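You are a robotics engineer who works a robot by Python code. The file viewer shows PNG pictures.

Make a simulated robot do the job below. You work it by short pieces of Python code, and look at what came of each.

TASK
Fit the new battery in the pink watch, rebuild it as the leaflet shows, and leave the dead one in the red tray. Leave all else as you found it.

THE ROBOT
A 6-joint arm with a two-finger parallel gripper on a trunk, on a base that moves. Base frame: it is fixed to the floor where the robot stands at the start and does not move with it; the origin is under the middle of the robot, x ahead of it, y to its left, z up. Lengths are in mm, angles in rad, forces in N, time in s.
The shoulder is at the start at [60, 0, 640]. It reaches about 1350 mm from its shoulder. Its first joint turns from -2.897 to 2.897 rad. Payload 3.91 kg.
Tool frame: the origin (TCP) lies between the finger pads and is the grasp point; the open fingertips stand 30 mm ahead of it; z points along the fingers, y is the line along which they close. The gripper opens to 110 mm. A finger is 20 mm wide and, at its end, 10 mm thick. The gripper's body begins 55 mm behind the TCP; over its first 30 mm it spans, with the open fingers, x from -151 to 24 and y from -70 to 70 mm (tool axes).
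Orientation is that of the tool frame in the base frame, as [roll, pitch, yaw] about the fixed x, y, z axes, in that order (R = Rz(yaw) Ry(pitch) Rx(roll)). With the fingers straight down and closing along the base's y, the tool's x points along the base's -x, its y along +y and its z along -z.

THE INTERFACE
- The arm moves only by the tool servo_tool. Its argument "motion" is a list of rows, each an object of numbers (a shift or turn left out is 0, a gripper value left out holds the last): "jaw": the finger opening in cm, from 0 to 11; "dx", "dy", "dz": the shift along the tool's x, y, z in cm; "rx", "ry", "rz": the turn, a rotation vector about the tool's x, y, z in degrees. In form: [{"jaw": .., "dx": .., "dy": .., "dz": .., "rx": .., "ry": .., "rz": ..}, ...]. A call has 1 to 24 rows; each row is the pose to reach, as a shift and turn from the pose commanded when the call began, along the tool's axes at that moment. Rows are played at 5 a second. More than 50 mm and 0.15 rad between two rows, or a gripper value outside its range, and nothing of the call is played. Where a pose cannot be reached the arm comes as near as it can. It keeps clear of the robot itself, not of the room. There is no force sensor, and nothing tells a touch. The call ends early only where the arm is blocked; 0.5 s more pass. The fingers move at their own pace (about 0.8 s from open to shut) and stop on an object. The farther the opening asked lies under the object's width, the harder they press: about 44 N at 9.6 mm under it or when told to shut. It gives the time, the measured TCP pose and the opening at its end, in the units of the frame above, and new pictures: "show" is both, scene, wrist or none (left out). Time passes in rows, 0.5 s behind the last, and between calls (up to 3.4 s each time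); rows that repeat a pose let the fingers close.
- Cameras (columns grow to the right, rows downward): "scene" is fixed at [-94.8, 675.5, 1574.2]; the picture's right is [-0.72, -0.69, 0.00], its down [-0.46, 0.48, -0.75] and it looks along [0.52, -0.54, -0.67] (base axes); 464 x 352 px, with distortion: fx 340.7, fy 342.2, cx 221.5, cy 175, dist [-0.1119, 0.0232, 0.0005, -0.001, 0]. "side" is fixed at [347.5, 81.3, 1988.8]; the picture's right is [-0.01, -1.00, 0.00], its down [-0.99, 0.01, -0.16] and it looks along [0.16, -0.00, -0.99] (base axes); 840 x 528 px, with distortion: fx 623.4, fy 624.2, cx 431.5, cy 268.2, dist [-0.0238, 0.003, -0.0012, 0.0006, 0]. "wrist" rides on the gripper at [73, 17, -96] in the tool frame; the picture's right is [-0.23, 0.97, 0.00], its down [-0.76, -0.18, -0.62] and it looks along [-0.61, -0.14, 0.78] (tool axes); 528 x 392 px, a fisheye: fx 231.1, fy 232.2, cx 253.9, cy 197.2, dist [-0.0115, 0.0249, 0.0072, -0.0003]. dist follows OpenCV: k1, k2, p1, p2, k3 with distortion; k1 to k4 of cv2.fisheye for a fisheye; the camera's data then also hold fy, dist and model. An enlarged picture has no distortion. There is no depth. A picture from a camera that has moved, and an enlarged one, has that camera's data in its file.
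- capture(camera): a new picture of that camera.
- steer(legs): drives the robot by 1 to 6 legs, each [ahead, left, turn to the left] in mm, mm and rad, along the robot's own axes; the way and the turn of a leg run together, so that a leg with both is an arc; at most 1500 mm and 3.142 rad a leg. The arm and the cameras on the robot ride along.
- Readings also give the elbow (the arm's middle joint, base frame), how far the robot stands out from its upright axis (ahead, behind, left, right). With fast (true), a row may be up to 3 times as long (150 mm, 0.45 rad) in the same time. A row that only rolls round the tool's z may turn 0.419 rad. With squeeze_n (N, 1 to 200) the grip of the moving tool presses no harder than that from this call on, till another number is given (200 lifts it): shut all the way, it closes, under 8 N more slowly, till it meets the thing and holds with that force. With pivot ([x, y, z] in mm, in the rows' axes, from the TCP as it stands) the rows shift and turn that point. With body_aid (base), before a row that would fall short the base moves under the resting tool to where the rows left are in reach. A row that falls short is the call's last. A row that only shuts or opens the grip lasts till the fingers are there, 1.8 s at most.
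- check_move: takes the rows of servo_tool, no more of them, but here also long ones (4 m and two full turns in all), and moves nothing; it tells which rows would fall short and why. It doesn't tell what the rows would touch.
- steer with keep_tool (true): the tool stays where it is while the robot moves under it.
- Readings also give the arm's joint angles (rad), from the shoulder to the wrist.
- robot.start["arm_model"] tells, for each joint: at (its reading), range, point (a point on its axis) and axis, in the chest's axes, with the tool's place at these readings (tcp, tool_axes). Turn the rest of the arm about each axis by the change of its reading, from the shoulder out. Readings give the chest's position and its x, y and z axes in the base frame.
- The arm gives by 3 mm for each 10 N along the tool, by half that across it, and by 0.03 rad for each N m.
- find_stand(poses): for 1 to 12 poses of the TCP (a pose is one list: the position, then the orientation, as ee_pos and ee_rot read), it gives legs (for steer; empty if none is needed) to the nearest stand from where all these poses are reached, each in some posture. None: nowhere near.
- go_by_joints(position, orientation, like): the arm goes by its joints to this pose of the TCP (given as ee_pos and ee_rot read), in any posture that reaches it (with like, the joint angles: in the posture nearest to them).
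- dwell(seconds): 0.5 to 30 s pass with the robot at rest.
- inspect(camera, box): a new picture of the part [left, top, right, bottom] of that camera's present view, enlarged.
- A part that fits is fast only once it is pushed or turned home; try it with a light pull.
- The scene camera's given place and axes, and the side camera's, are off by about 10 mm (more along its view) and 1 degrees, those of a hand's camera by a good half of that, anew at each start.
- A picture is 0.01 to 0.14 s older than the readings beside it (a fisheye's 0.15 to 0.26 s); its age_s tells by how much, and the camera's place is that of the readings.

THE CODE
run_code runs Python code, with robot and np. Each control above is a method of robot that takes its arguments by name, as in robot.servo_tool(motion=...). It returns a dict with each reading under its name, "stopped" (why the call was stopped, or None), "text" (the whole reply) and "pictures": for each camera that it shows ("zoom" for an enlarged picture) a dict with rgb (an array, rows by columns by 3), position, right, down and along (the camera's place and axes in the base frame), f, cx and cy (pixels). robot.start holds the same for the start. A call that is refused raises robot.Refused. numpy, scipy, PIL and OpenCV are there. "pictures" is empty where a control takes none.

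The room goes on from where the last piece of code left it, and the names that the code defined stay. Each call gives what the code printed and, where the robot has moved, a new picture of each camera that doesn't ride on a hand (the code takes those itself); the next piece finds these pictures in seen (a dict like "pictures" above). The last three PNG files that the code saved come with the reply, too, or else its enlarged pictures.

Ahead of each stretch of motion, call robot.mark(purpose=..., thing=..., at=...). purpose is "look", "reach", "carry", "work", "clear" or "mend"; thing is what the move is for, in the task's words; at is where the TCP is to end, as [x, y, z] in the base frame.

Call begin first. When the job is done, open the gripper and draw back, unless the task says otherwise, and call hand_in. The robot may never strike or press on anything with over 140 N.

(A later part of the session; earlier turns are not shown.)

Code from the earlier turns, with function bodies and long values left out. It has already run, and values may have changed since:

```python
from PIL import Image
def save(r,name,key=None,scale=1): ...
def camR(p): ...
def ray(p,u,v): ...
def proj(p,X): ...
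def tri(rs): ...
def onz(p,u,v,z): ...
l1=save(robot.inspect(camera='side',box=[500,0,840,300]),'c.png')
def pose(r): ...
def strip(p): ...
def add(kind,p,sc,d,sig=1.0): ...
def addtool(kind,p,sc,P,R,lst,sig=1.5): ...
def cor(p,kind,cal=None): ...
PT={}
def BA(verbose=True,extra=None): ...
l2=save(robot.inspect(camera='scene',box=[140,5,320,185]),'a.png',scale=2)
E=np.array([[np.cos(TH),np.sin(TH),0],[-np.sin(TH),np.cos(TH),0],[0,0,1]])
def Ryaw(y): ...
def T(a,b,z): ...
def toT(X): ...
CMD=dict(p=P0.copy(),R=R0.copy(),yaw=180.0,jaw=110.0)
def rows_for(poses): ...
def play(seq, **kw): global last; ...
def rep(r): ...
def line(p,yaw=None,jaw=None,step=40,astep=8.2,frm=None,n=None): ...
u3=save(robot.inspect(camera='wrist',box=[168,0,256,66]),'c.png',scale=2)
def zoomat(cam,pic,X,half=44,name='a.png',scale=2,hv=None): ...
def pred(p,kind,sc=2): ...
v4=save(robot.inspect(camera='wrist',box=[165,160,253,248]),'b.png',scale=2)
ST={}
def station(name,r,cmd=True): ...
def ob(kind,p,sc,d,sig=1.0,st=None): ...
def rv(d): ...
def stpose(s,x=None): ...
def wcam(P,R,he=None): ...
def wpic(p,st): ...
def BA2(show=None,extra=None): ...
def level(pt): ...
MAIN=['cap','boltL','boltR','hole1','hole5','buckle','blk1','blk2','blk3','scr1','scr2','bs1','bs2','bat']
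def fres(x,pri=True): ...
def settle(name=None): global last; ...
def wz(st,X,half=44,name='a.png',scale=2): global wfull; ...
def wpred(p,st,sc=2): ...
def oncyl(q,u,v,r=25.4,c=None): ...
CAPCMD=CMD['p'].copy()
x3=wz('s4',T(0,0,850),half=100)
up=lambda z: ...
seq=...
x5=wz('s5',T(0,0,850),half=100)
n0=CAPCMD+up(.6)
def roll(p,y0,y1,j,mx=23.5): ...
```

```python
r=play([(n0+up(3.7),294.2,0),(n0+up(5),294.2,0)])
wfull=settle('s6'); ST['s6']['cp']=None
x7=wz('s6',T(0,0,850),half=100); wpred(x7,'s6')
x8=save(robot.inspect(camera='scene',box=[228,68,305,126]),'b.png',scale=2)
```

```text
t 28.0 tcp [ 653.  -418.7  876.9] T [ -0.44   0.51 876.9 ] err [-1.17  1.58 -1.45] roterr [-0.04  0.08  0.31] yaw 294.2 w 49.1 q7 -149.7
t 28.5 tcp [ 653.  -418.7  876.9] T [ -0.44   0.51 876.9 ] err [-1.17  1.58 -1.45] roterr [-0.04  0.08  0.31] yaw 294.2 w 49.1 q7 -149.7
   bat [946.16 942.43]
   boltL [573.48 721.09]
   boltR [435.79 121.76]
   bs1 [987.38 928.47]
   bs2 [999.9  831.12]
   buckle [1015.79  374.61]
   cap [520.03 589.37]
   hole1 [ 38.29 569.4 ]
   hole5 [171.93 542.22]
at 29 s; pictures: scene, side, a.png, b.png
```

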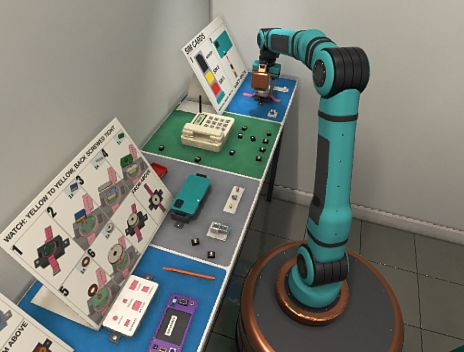

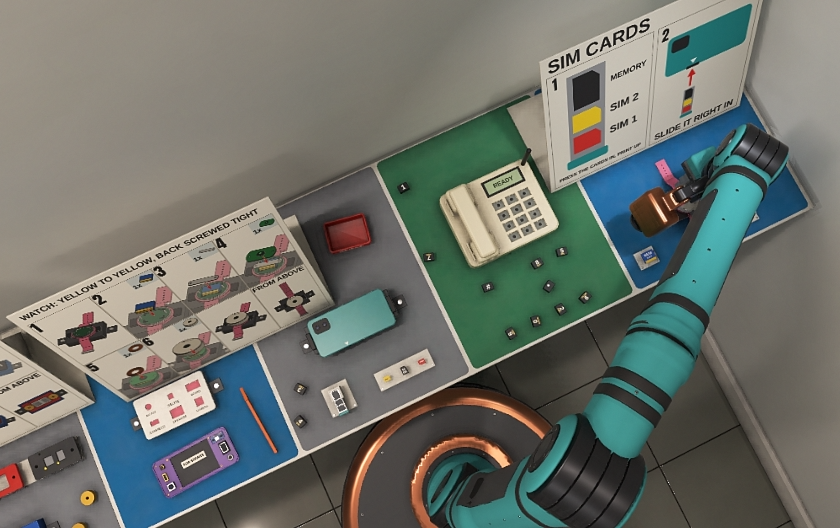

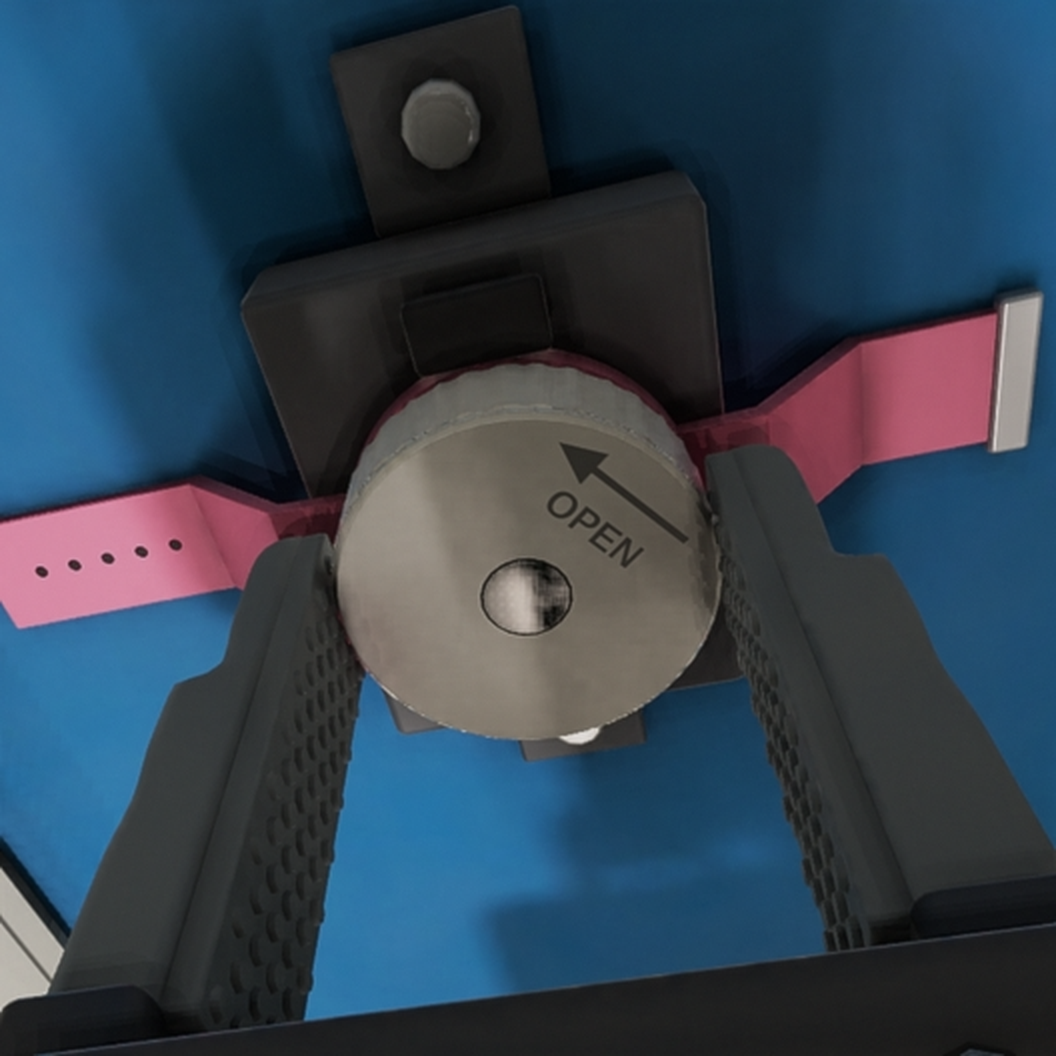

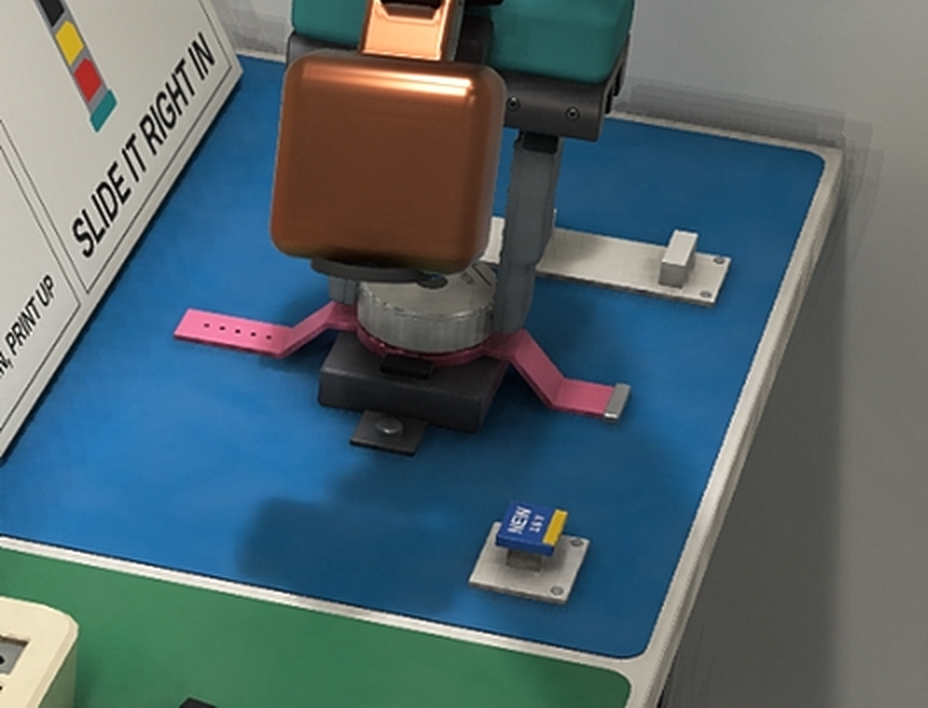

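```python
robot.mark(purpose='work',thing='watch back',at=T(0,0,878).tolist())
n1=CAPCMD+up(1.0)
r=play([(n1,294.2,0),(n1,294.2,62)]+roll(n1,294.2,5,62))
r=play([(n1,5,0)]); zg=r['ee_pos'][2]
r=play([(n1+up(1.2),9,0),(n1+up(2.4),17,0)]+roll(n1+up(2.4),17,110,0))
for y0,y1 in ((110,202),(202,294.2)):
    if r['ee_pos'][2]>zg+1.5: print('free before',y0); break
    r=play(roll(n1+up(2.4),y0,y1,0))
```

```text
t 33.2 tcp [ 654.5 -419.5  877.4] T [  0.6   -0.84 877.4 ] err [-0.13  0.24  3.65] roterr [ 0.14  0.13 -0.13] yaw 5.0 w 62.3 q7 139.8
t 34.4 tcp [ 654.3 -419.4  877.5] T [  0.46  -0.66 877.5 ] err [-0.27  0.41  3.75] roterr [ 0.03  0.   -0.13] yaw 5 w 49.1 q7 139.8
t 36.4 tcp [ 654.1 -419.2  877.8] T [  0.36  -0.4  877.8 ] err [-0.37  0.67  1.65] roterr [-0.09  0.07  0.12] yaw 110.0 w 49.1 q7 34.6
t 37.9 tcp [ 652.4 -418.7  879.2] T [ -0.99   0.75 879.2 ] err [-1.72  1.83  3.05] roterr [-0.27 -0.05 -0.08] yaw 202.0 w 49.1 q7 -57.1
free before 202
at 38 s; pictures: scene, side
```

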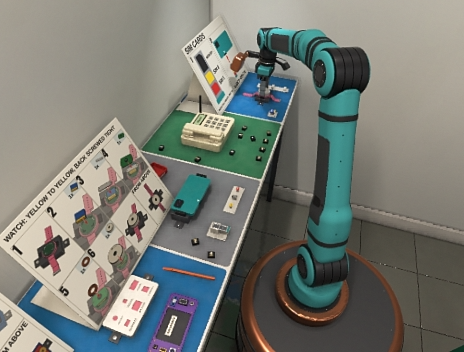

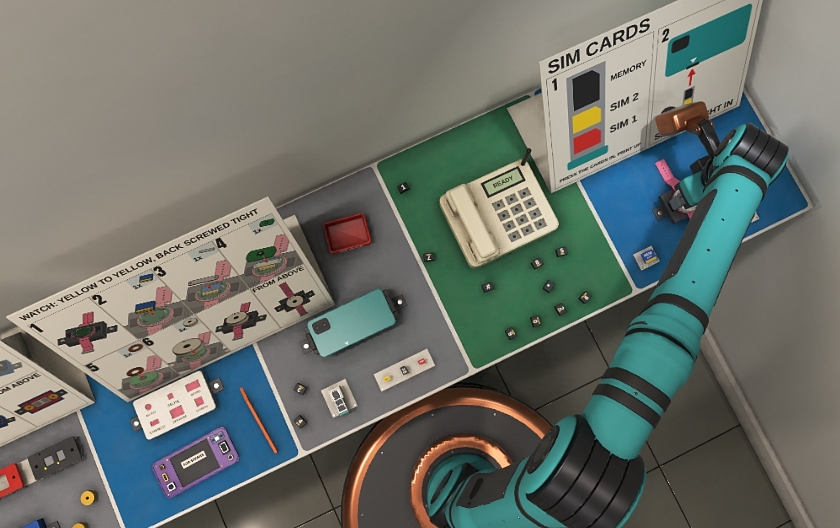

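```python
FREE=dict(CMD)
OFF=E.T@np.array([-0.8,1.0,2.9])
CAPSPOT=T(25,108,0)
robot.mark(purpose='carry',thing='watch back',at=T(25,108,855).tolist())
p1=CMD['p']+up(8); p2=CMD['p']+up(22); p3=CAPSPOT+up(890)-OFF
seq=[(CMD['p']+up(3),202,0),(p1,202,0),(CMD['p']+up(15),202,0),(p2,206,0)]
n=11
for k in range(1,n+1):
    s_=k/n; e_=s_*s_*(3-2*s_)
    seq.append((p2+(p3-p2)*e_+up(8*np.sin(np.pi*s_)),206+(294.2-206)*s_,0))
r=play(seq); wfull=settle('s7')
Image.fromarray(wfull['rgb']).resize((1056,784),Image.LANCZOS).save('a.png')
y1=save(robot.inspect(camera='side',box=[640,160,780,248]),'b.png')
y2=wz('s7',T(0,0,848),name='c.png')
```

```text
t 41.4 tcp [ 632.  -309.6  889.9] T [ 25.12 108.63 889.9 ] err [-0.68  1.63  2.8 ] roterr [ 0.01  0.11 -0.03] yaw 294.2 w 49.1 q7 -142.6
t 41.9 tcp [ 632.  -309.8  889.8] T [ 25.04 108.45 889.8 ] err [-0.76  1.45  2.7 ] roterr [ 0.01  0.11 -0.03] yaw 294.2 w 49.1 q7 -142.6
at 42 s; pictures: scene, side, a.png, b.png, c.png
```

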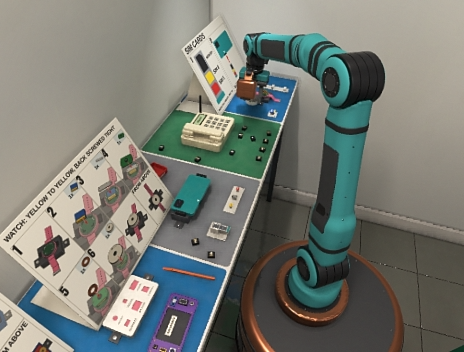

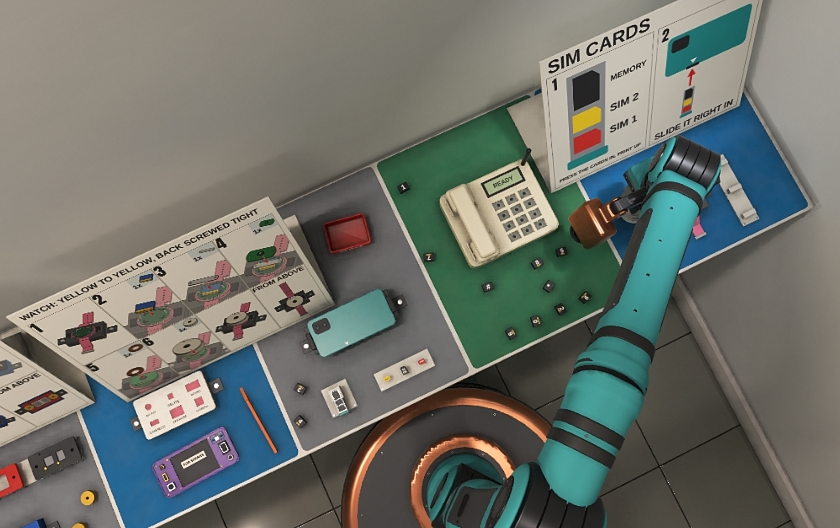

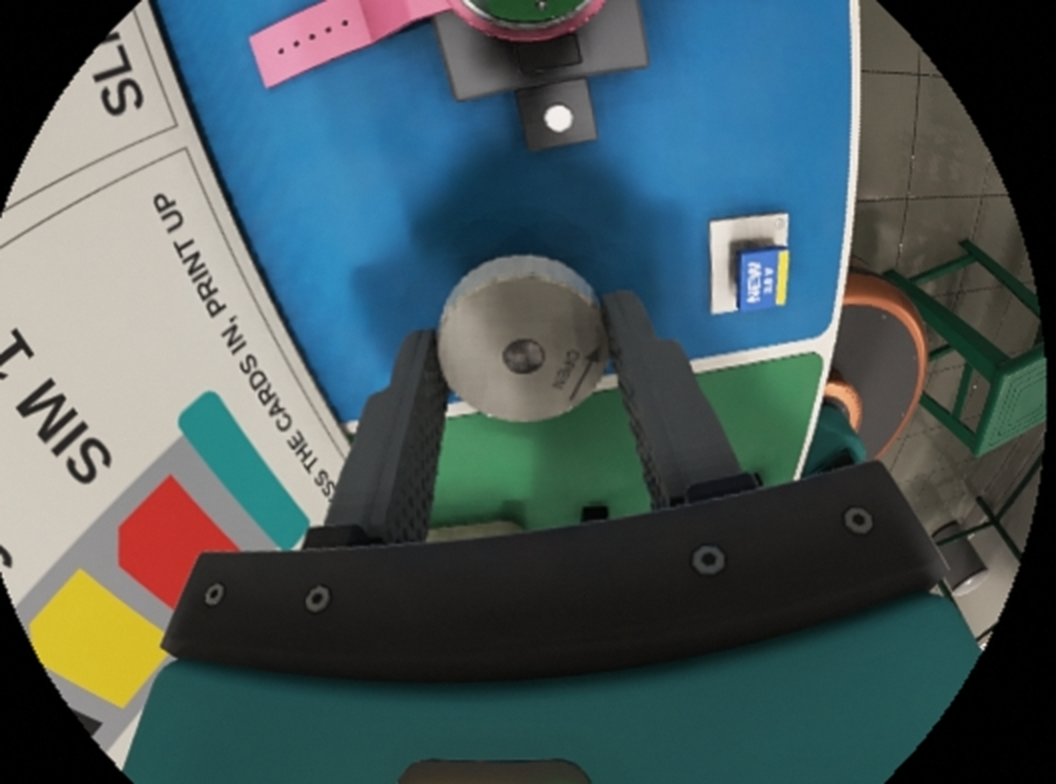

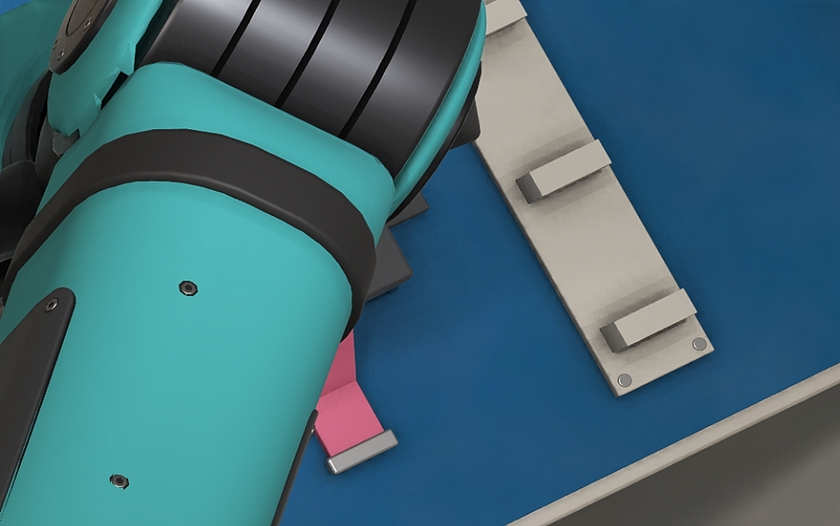

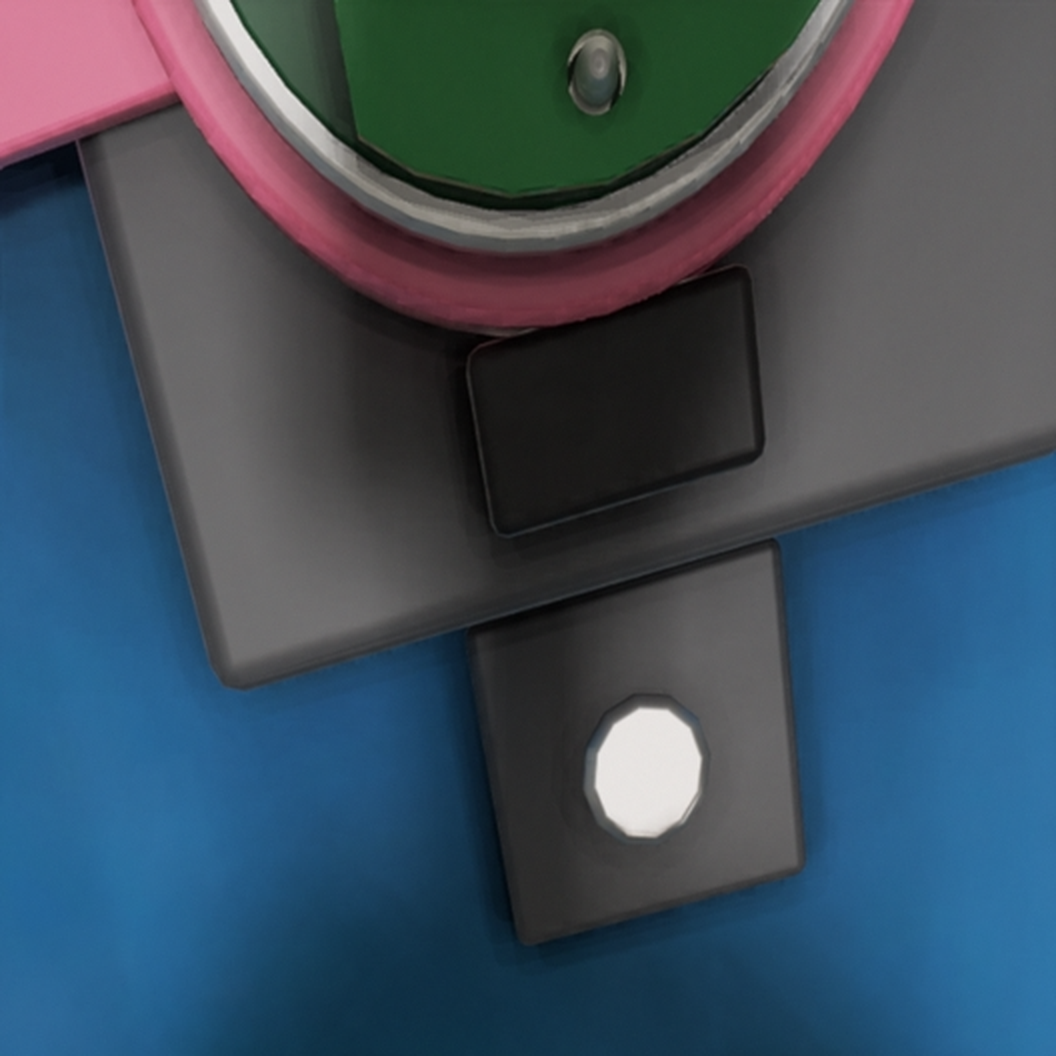

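```python
y3=wz('s7',PT['bat']-[0,0,5],name='a.png'); wpred(y3,'s7')
y4=wz('s7',(PT['hole1']+PT['hole5'])/2,name='b.png'); wpred(y4,'s7')
y5=wz('s7',pose(last)[0]-[0,0,24],half=50,name='c.png')
wpred(y2,'s7')
print('phone',toT(tri([ray(cor(l1,'side'),291,393),ray(cor(l2,'scene'),477/2,455/2)])[0]))
# mat points: rounded corner of blue mat / plate foot
```

```text
bat [474.82 619.23]
   bs1 [536.46 688.02]
   bs2 [606.15 342.26]
   hole1 [456.97 411.96]
   hole5 [709.27 318.92]
   boltL [646.16 767.68]
phone [ 60.24 247.48 852.7 ]
at 42 s; pictures: a.png, b.png, c.png
```

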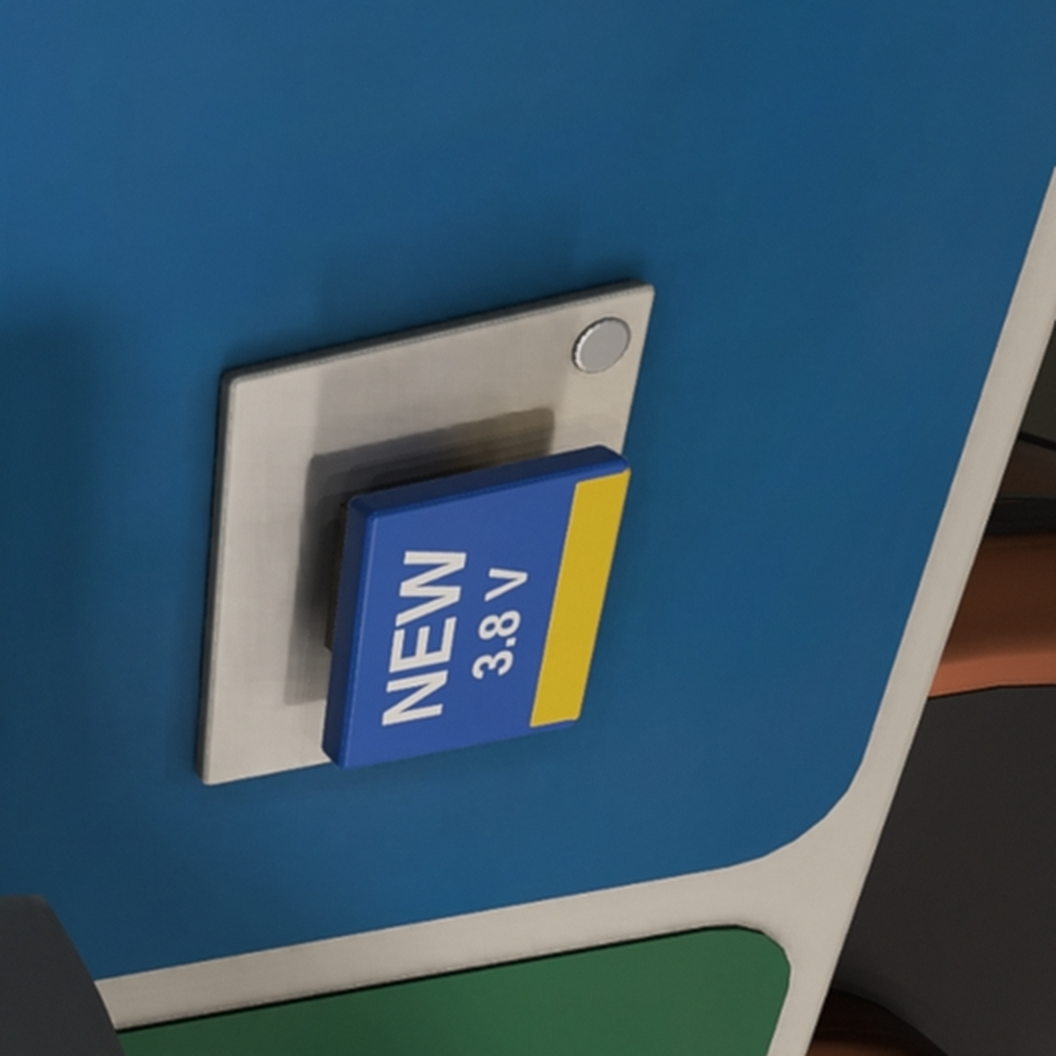

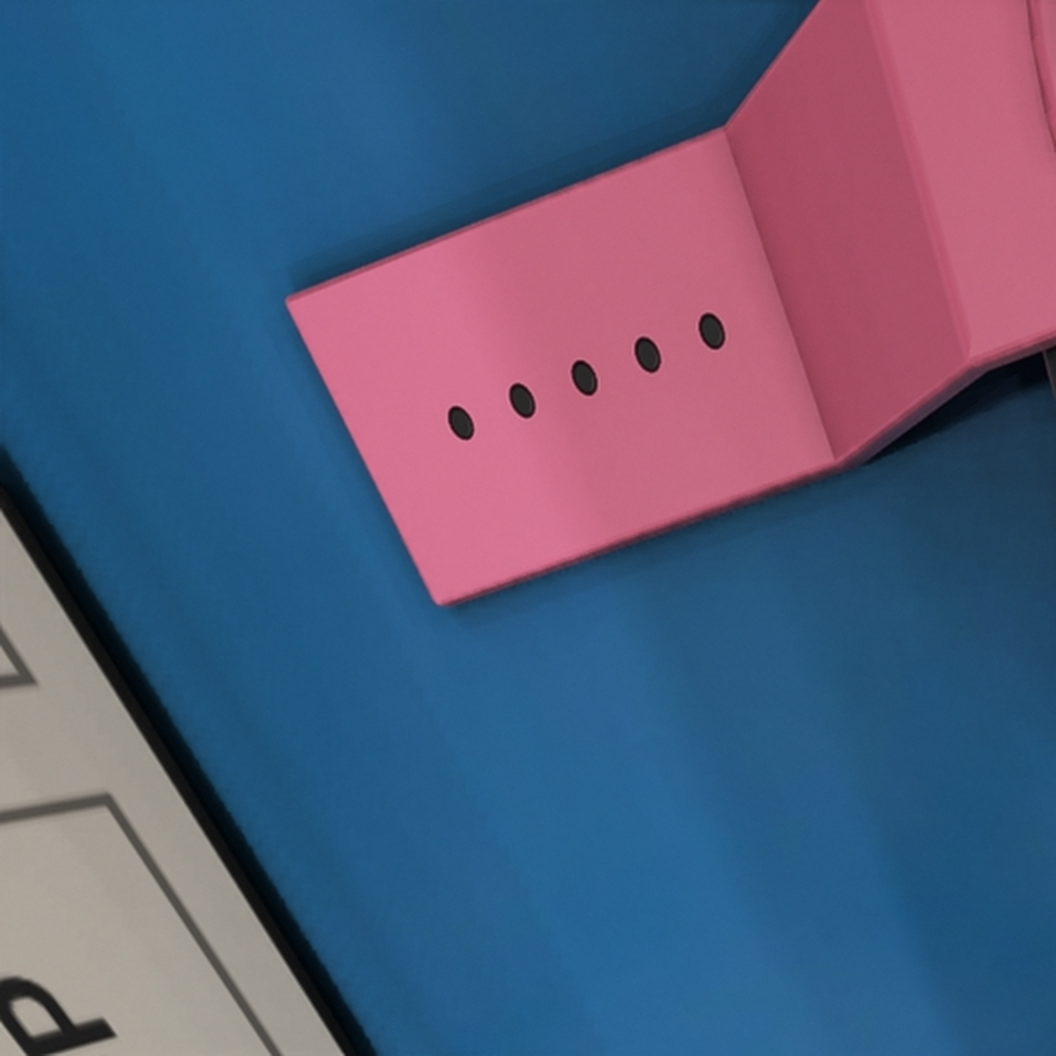

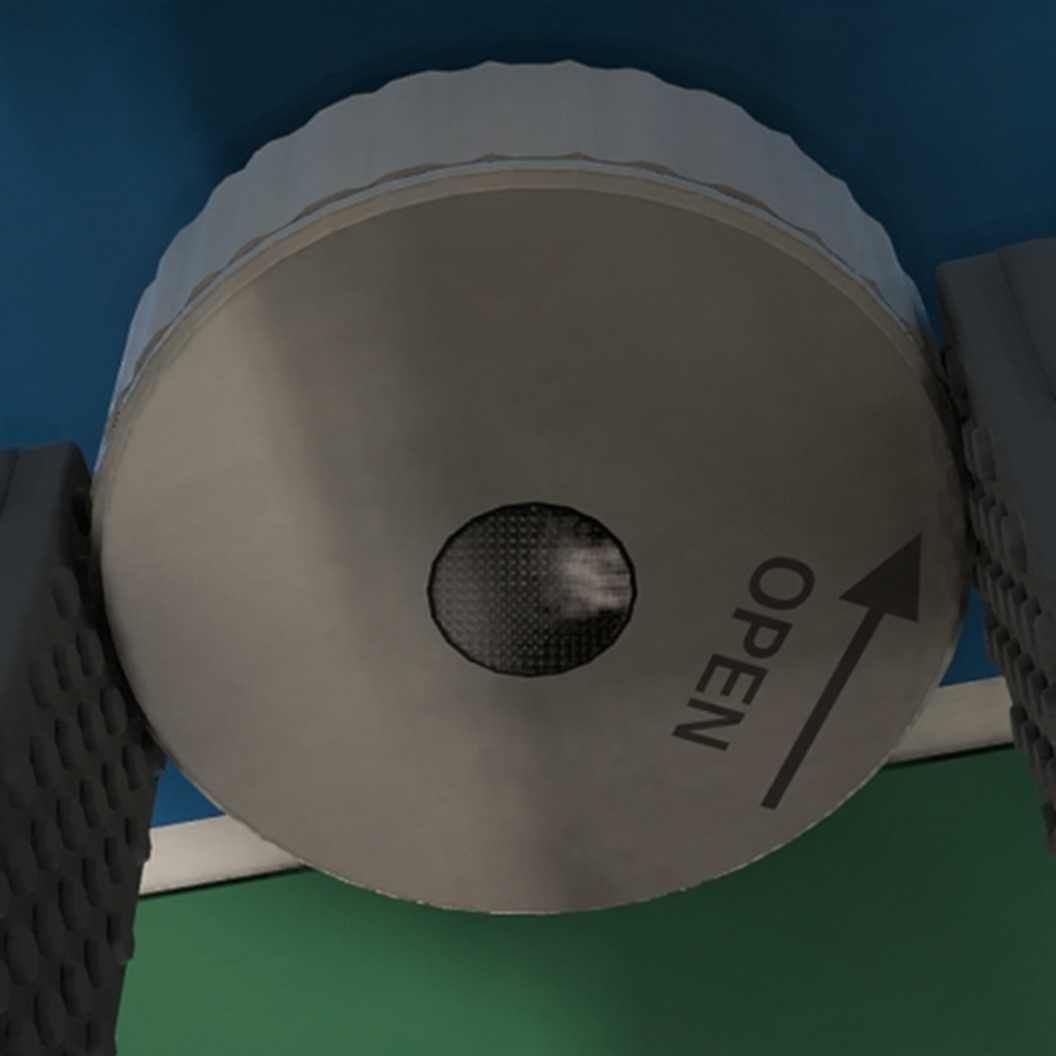

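```python
ob('wrist',y3,2,dict(bs2=(602,345),yiR=(576,484),yoR=(629,471),yoL=(578,719),yiL=(531,727)),1.0,'s7')
ob('wrist',y4,2,dict(hole1=(460.5,423),hole5=(711.5,331)),1.0,'s7')
ob('wrist',y2,2,dict(boltL=(648,773)),1.5,'s7')
ob('wrist',u3,2,dict(yiL=(381,192),yoL=(346,226),yoR=(540,531),yiR=(570,494)),1.5,'s1')
ob('wrist',v4,2,dict(yiR=(569,890),yoR=(593,911),yoL=(423,989),yiL=(399,965)),1.0,'s2')
ob('wrist',x7,2,dict(boltR=(441,124),hole5=(175.5,545),hole1=(41.5,571.5),buckle=(1021,374)),1.0,'s6')
BA2(MAIN+['yiR','yoR','yoL','yiL'],level)
robot.mark(purpose='carry',thing='watch back',at=T(25,108,854).tolist())
b=CMD['p']*[1,1,0]
r=play([(b+up(z-OFF[2]),294.2,0) for z in (878,866,858,855,853)])
CAPSET=CMD['p'].copy()
```

```text
side [ 5.74  1.01 -1.2   0.15  0.21  0.49]
scene [ 2.47 -2.7  -4.08 -1.24  1.3  -0.36]
he [-3.11 -3.21  5.74  0.17 -0.3  -0.46]
fin [ 0.87  9.77 29.98]
off [-0.84  0.49  2.11  0.07  0.07  0.04]
he sd [0.28 0.41 0.6  0.11 0.1  0.07 0.15 0.08 0.5 ]
s2b true-read [ 0.51 -0.03 -0.32 -0.04 -0.08 -0.07] true-cmd [-0.99  0.63  2.96]
s3 true-read [-0.51  0.26 -0.12 -0.   -0.03 -0.08] true-cmd [-1.03  0.82  2.43]
s4 true-read [-0.17 -0.    0.77 -0.04  0.1   0.02] true-cmd None
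s5 true-read [-0.23  0.27  0.27  0.01  0.04 -0.  ] true-cmd None
s6 true-read [ 0.65  0.04 -0.42 -0.   -0.01 -0.04] true-cmd None
s7 true-read [ 0.13 -0.35  0.01 -0.   -0.   -0.05] true-cmd [-1.16  0.66  2.71]
cap [  0.2   -0.14 855.29] [0.31 0.29 0.7 ]
boltL [ -0.05  50.18 824.34] [0.3  0.31 0.72]
boltR [  0.14 -50.13 824.4 ] [0.31 0.32 0.72]
hole1 [ 81.97   0.12 822.27] [0.37 0.34 0.72]
hole5 [ 57.95   0.06 822.27] [0.33 0.31 0.71]
buckle [-73.72  -0.1  822.45] [0.35 0.31 0.73]
blk1 [  35.48 -102.1   832.71] [0.46 0.48 0.82]
blk2 [ -19.97 -101.8   832.74] [0.42 0.53 0.82]
blk3 [ -74.98 -101.88  832.73] [0.42 0.55 0.83]
scr1 [-88.77 -88.19 822.63] [0.37 0.43 0.73]
scr2 [ -88.89 -116.42  822.64] [0.44 0.52 0.74]
bs1 [-79.44 131.05 822.65] [0.47 0.43 0.73]
bs2 [-79.41  99.01 822.66] [0.41 0.35 0.73]
bat [-65.39 115.1  836.06] [0.44 0.41 0.88]
yiR [-71.27 104.11 836.89] [0.49 0.37 0.87]
yoR [-75.01 103.88 837.04] [0.5  0.37 0.87]
yoL [-75.14 125.99 837.13] [0.53 0.42 0.9 ]
yiL [-71.37 125.85 836.9 ] [0.52 0.42 0.9 ]
rms 0.5592319378332672 [('wrist', 's2b', ('F', -1, 1, 0), [1.0, -4.8])]
t 43.2 tcp [ 631.9 -309.3  855. ] T [ 25.16 108.94 855.  ] err [-0.64  1.94  4.9 ] roterr [ 0.07 -0.01 -0.03] yaw 294.2 w 49.1 q7 -142.6
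at 43 s; pictures: scene, side
```

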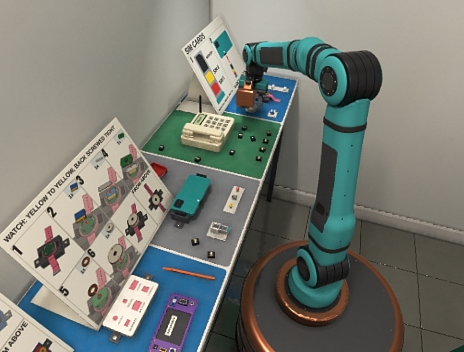

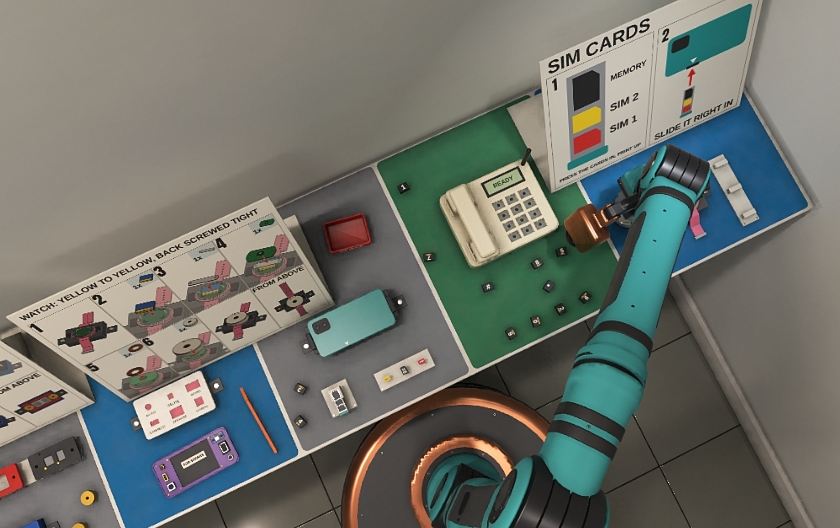

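```python
robot.mark(purpose='clear',thing='watch back',at=T(25,108,885).tolist())
r=play([(CAPSET+up(1.5),294.2,0),(CAPSET+up(1.5),294.2,62)])
CAPREL=CMD['p'].copy(); OFF=E.T@np.array([-0.8,1.0,2.7])
def G(a,b,z): return T(a,b,z)-OFF
robot.mark(purpose='reach',thing='coil',at=T(0,0,880).tolist())
r=play([(CAPREL+up(8),294.2,62),(CAPREL+up(20),294.2,62),(G(20,97,890),294.2,62),(G(10,75,897),294.2,36),(G(2,56,897),294.2,36),(G(0,50,896),294.2,36)])
wfull=settle('s8')
Image.fromarray(wfull['rgb']).resize((1056,784),Image.LANCZOS).save('a.png')
z1=wz('s8',T(0,0,846),half=50,name='b.png'); 
z2=wz('s8',T(10,0,830),half=110,name='c.png'); wpred(z2,'s8')
```

```text
t 43.8 tcp [ 633.6 -309.7  854. ] T [ 26.54 107.88 854.  ] err [0.74 0.88 2.4 ] roterr [ 0.12  0.02 -0.03] yaw 294.2 w 62.3 q7 -142.6
t 45.4 tcp [ 632.4 -373.   895.8] T [ -0.5   50.64 895.8 ] err [-1.3   1.64  2.5 ] roterr [ 0.19 -0.01 -0.15] yaw 294.2 w 36.1 q7 -147.2
t 45.9 tcp [ 632.3 -373.1  895.6] T [ -0.63  50.59 895.6 ] err [-1.43  1.59  2.3 ] roterr [ 0.17  0.04 -0.15] yaw 294.2 w 36.1 q7 -147.2
   bat [994.5  983.49]
   boltL [694.57 787.66]
   boltR [551.73 174.42]
   bs1 [1028.49  987.57]
   bs2 [1036.08  894.06]
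   buckle [1040.07  437.9 ]
   cap [627.92 580.21]
   hole1 [260.36 646.33]
   hole5 [365.05 618.2 ]
   yiR [1021.69  948.19]
   yoR [1037.75  945.14]
   yoL [1032.59 1010.82]
   yiL [1017.48 1012.21]
at 46 s; pictures: scene, side, a.png, b.png, c.png
```

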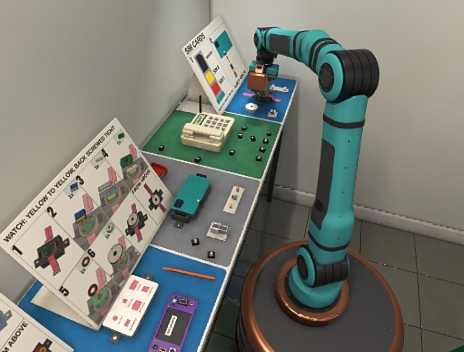

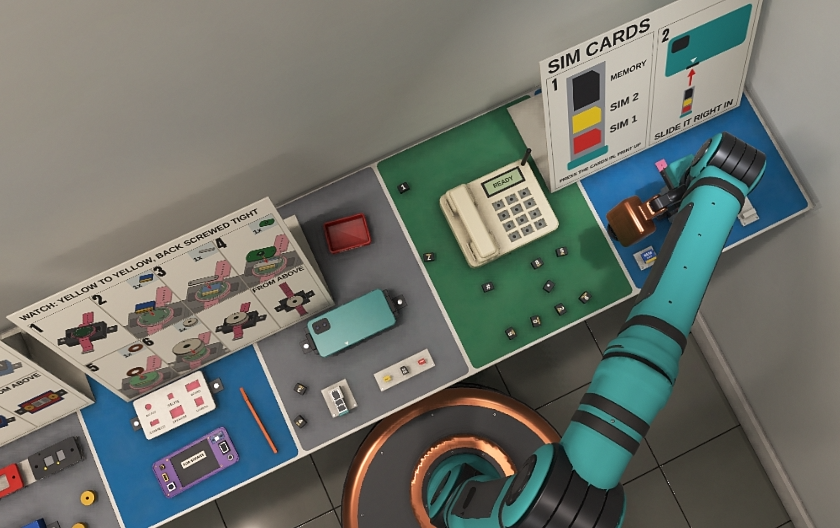

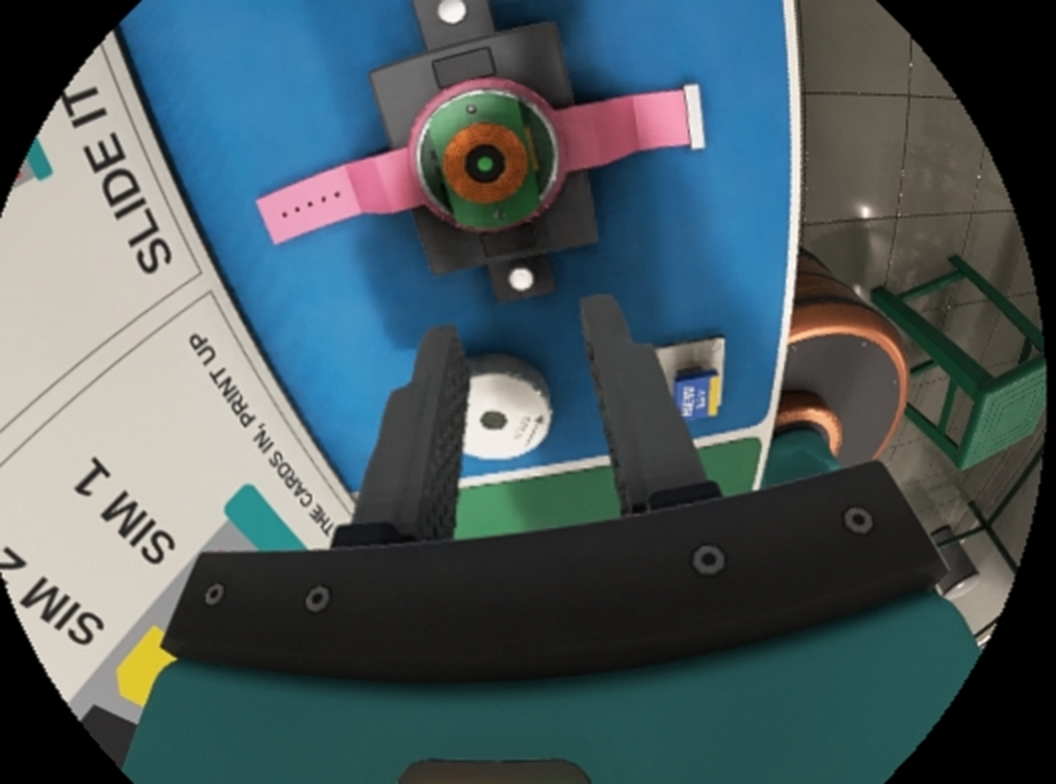

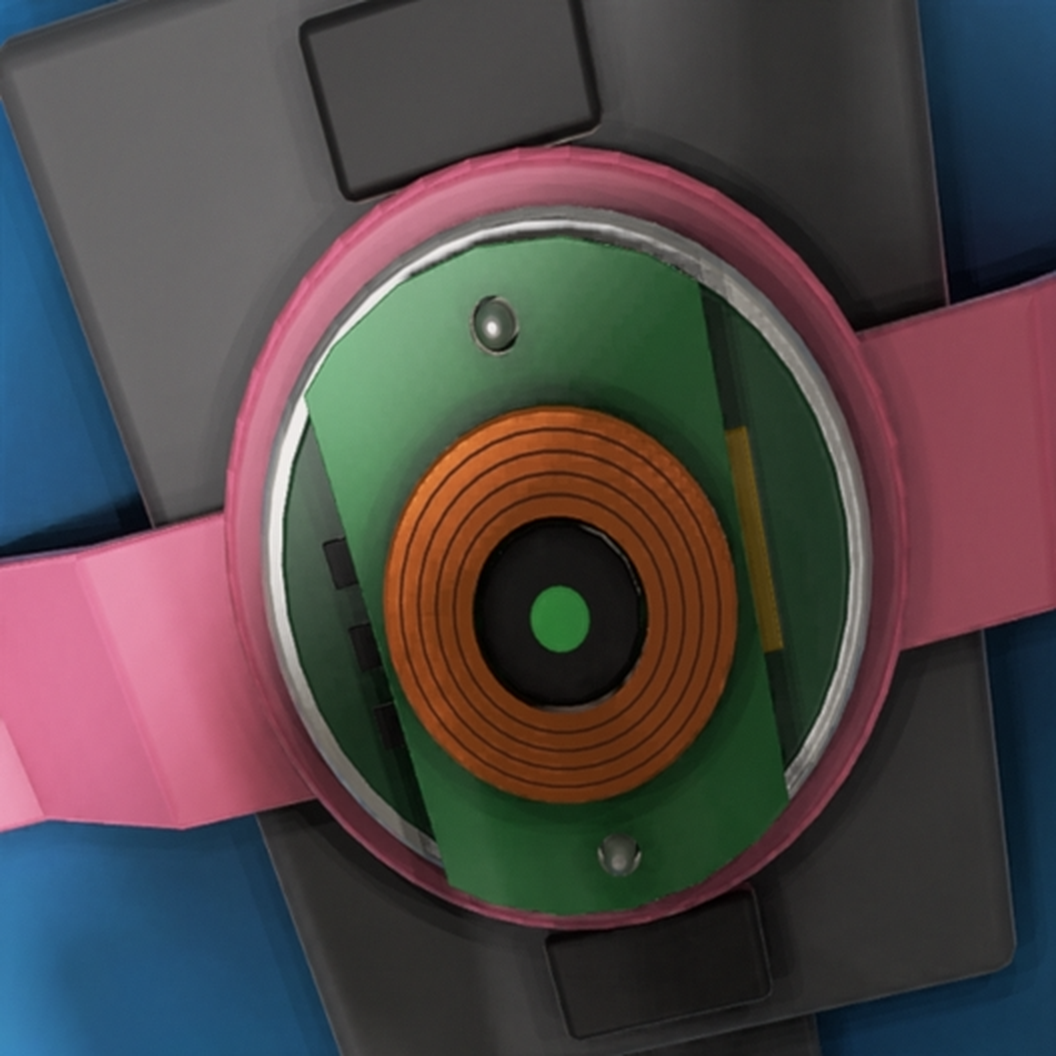

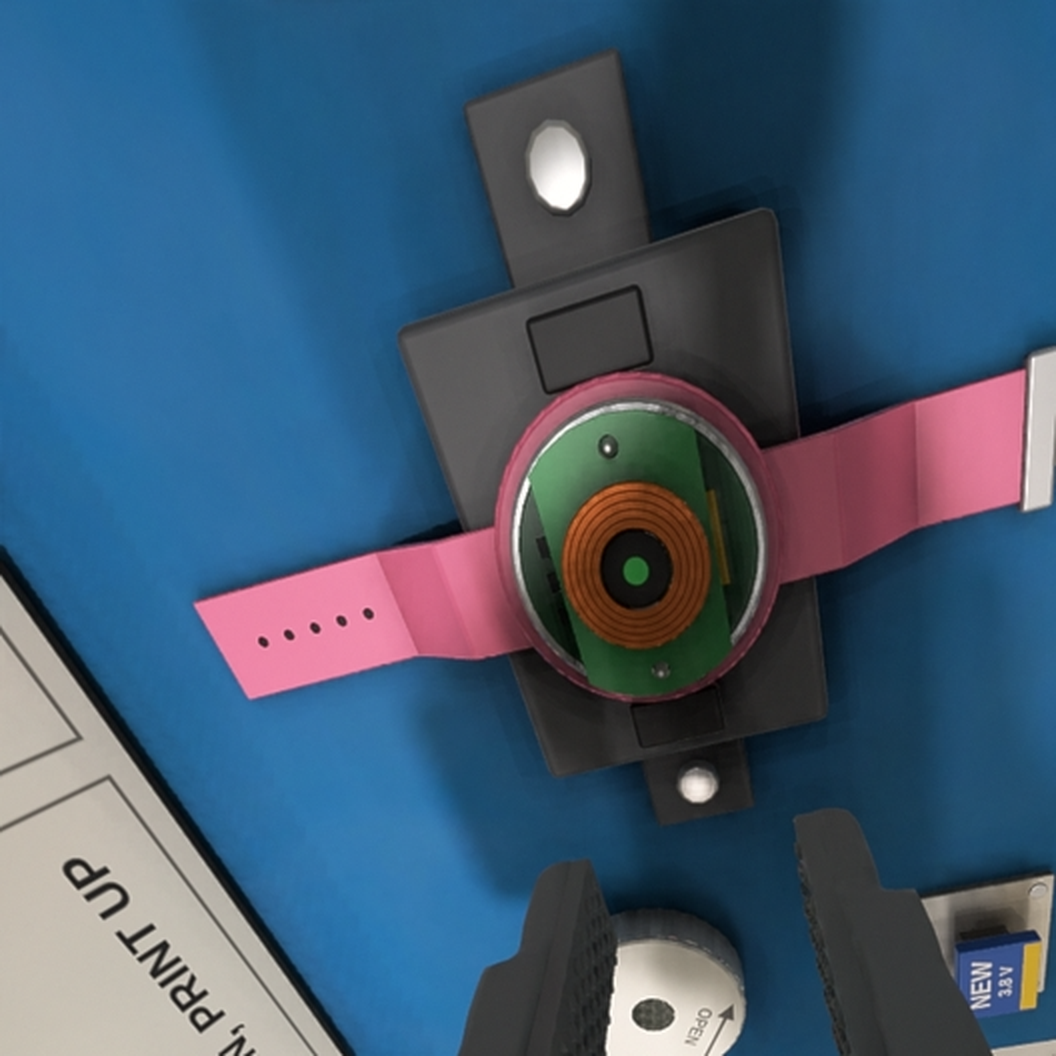

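```python
r=play([(G(0,38,895),294.2,36),(G(0,16,893),294.2,36),(G(0,3,890),294.2,36),(G(0,0,889),294.2,36)])
wfull=settle('s9')
z3=wz('s9',T(0,0,846),half=50,name='a.png'); 
z4=wz('s9',T(0,0,830),half=115,name='b.png'); wpred(z4,'s9')
z5=save(robot.inspect(camera='scene',box=[228,68,305,126]),'c.png',scale=2)
```

```text
t 47.1 tcp [ 653.4 -417.2  887.9] T [  0.54   1.71 887.9 ] err [-0.26  2.71  1.6 ] roterr [ 0.17  0.04 -0.15] yaw 294.2 w 36.1 q7 -149.4
t 47.6 tcp [ 653.3 -417.3  887.8] T [  0.4    1.66 887.8 ] err [-0.4   2.66  1.5 ] roterr [ 0.17  0.04 -0.15] yaw 294.2 w 36.1 q7 -149.4
   bat [840.12 952.37]
   boltL [560.3  785.22]
   boltR [455.84 334.57]
   bs1 [872.07 944.48]
   bs2 [879.53 868.65]
   buckle [884.05 519.18]
   cap [519.25 676.79]
   hole1 [163.58 672.68]
   hole5 [262.24 651.52]
   yiR [866.04 925.1 ]
   yoR [881.19 922.85]
   yoL [876.15 975.34]
   yiL [861.79 976.23]
at 48 s; pictures: scene, side, a.png, b.png, c.png
```

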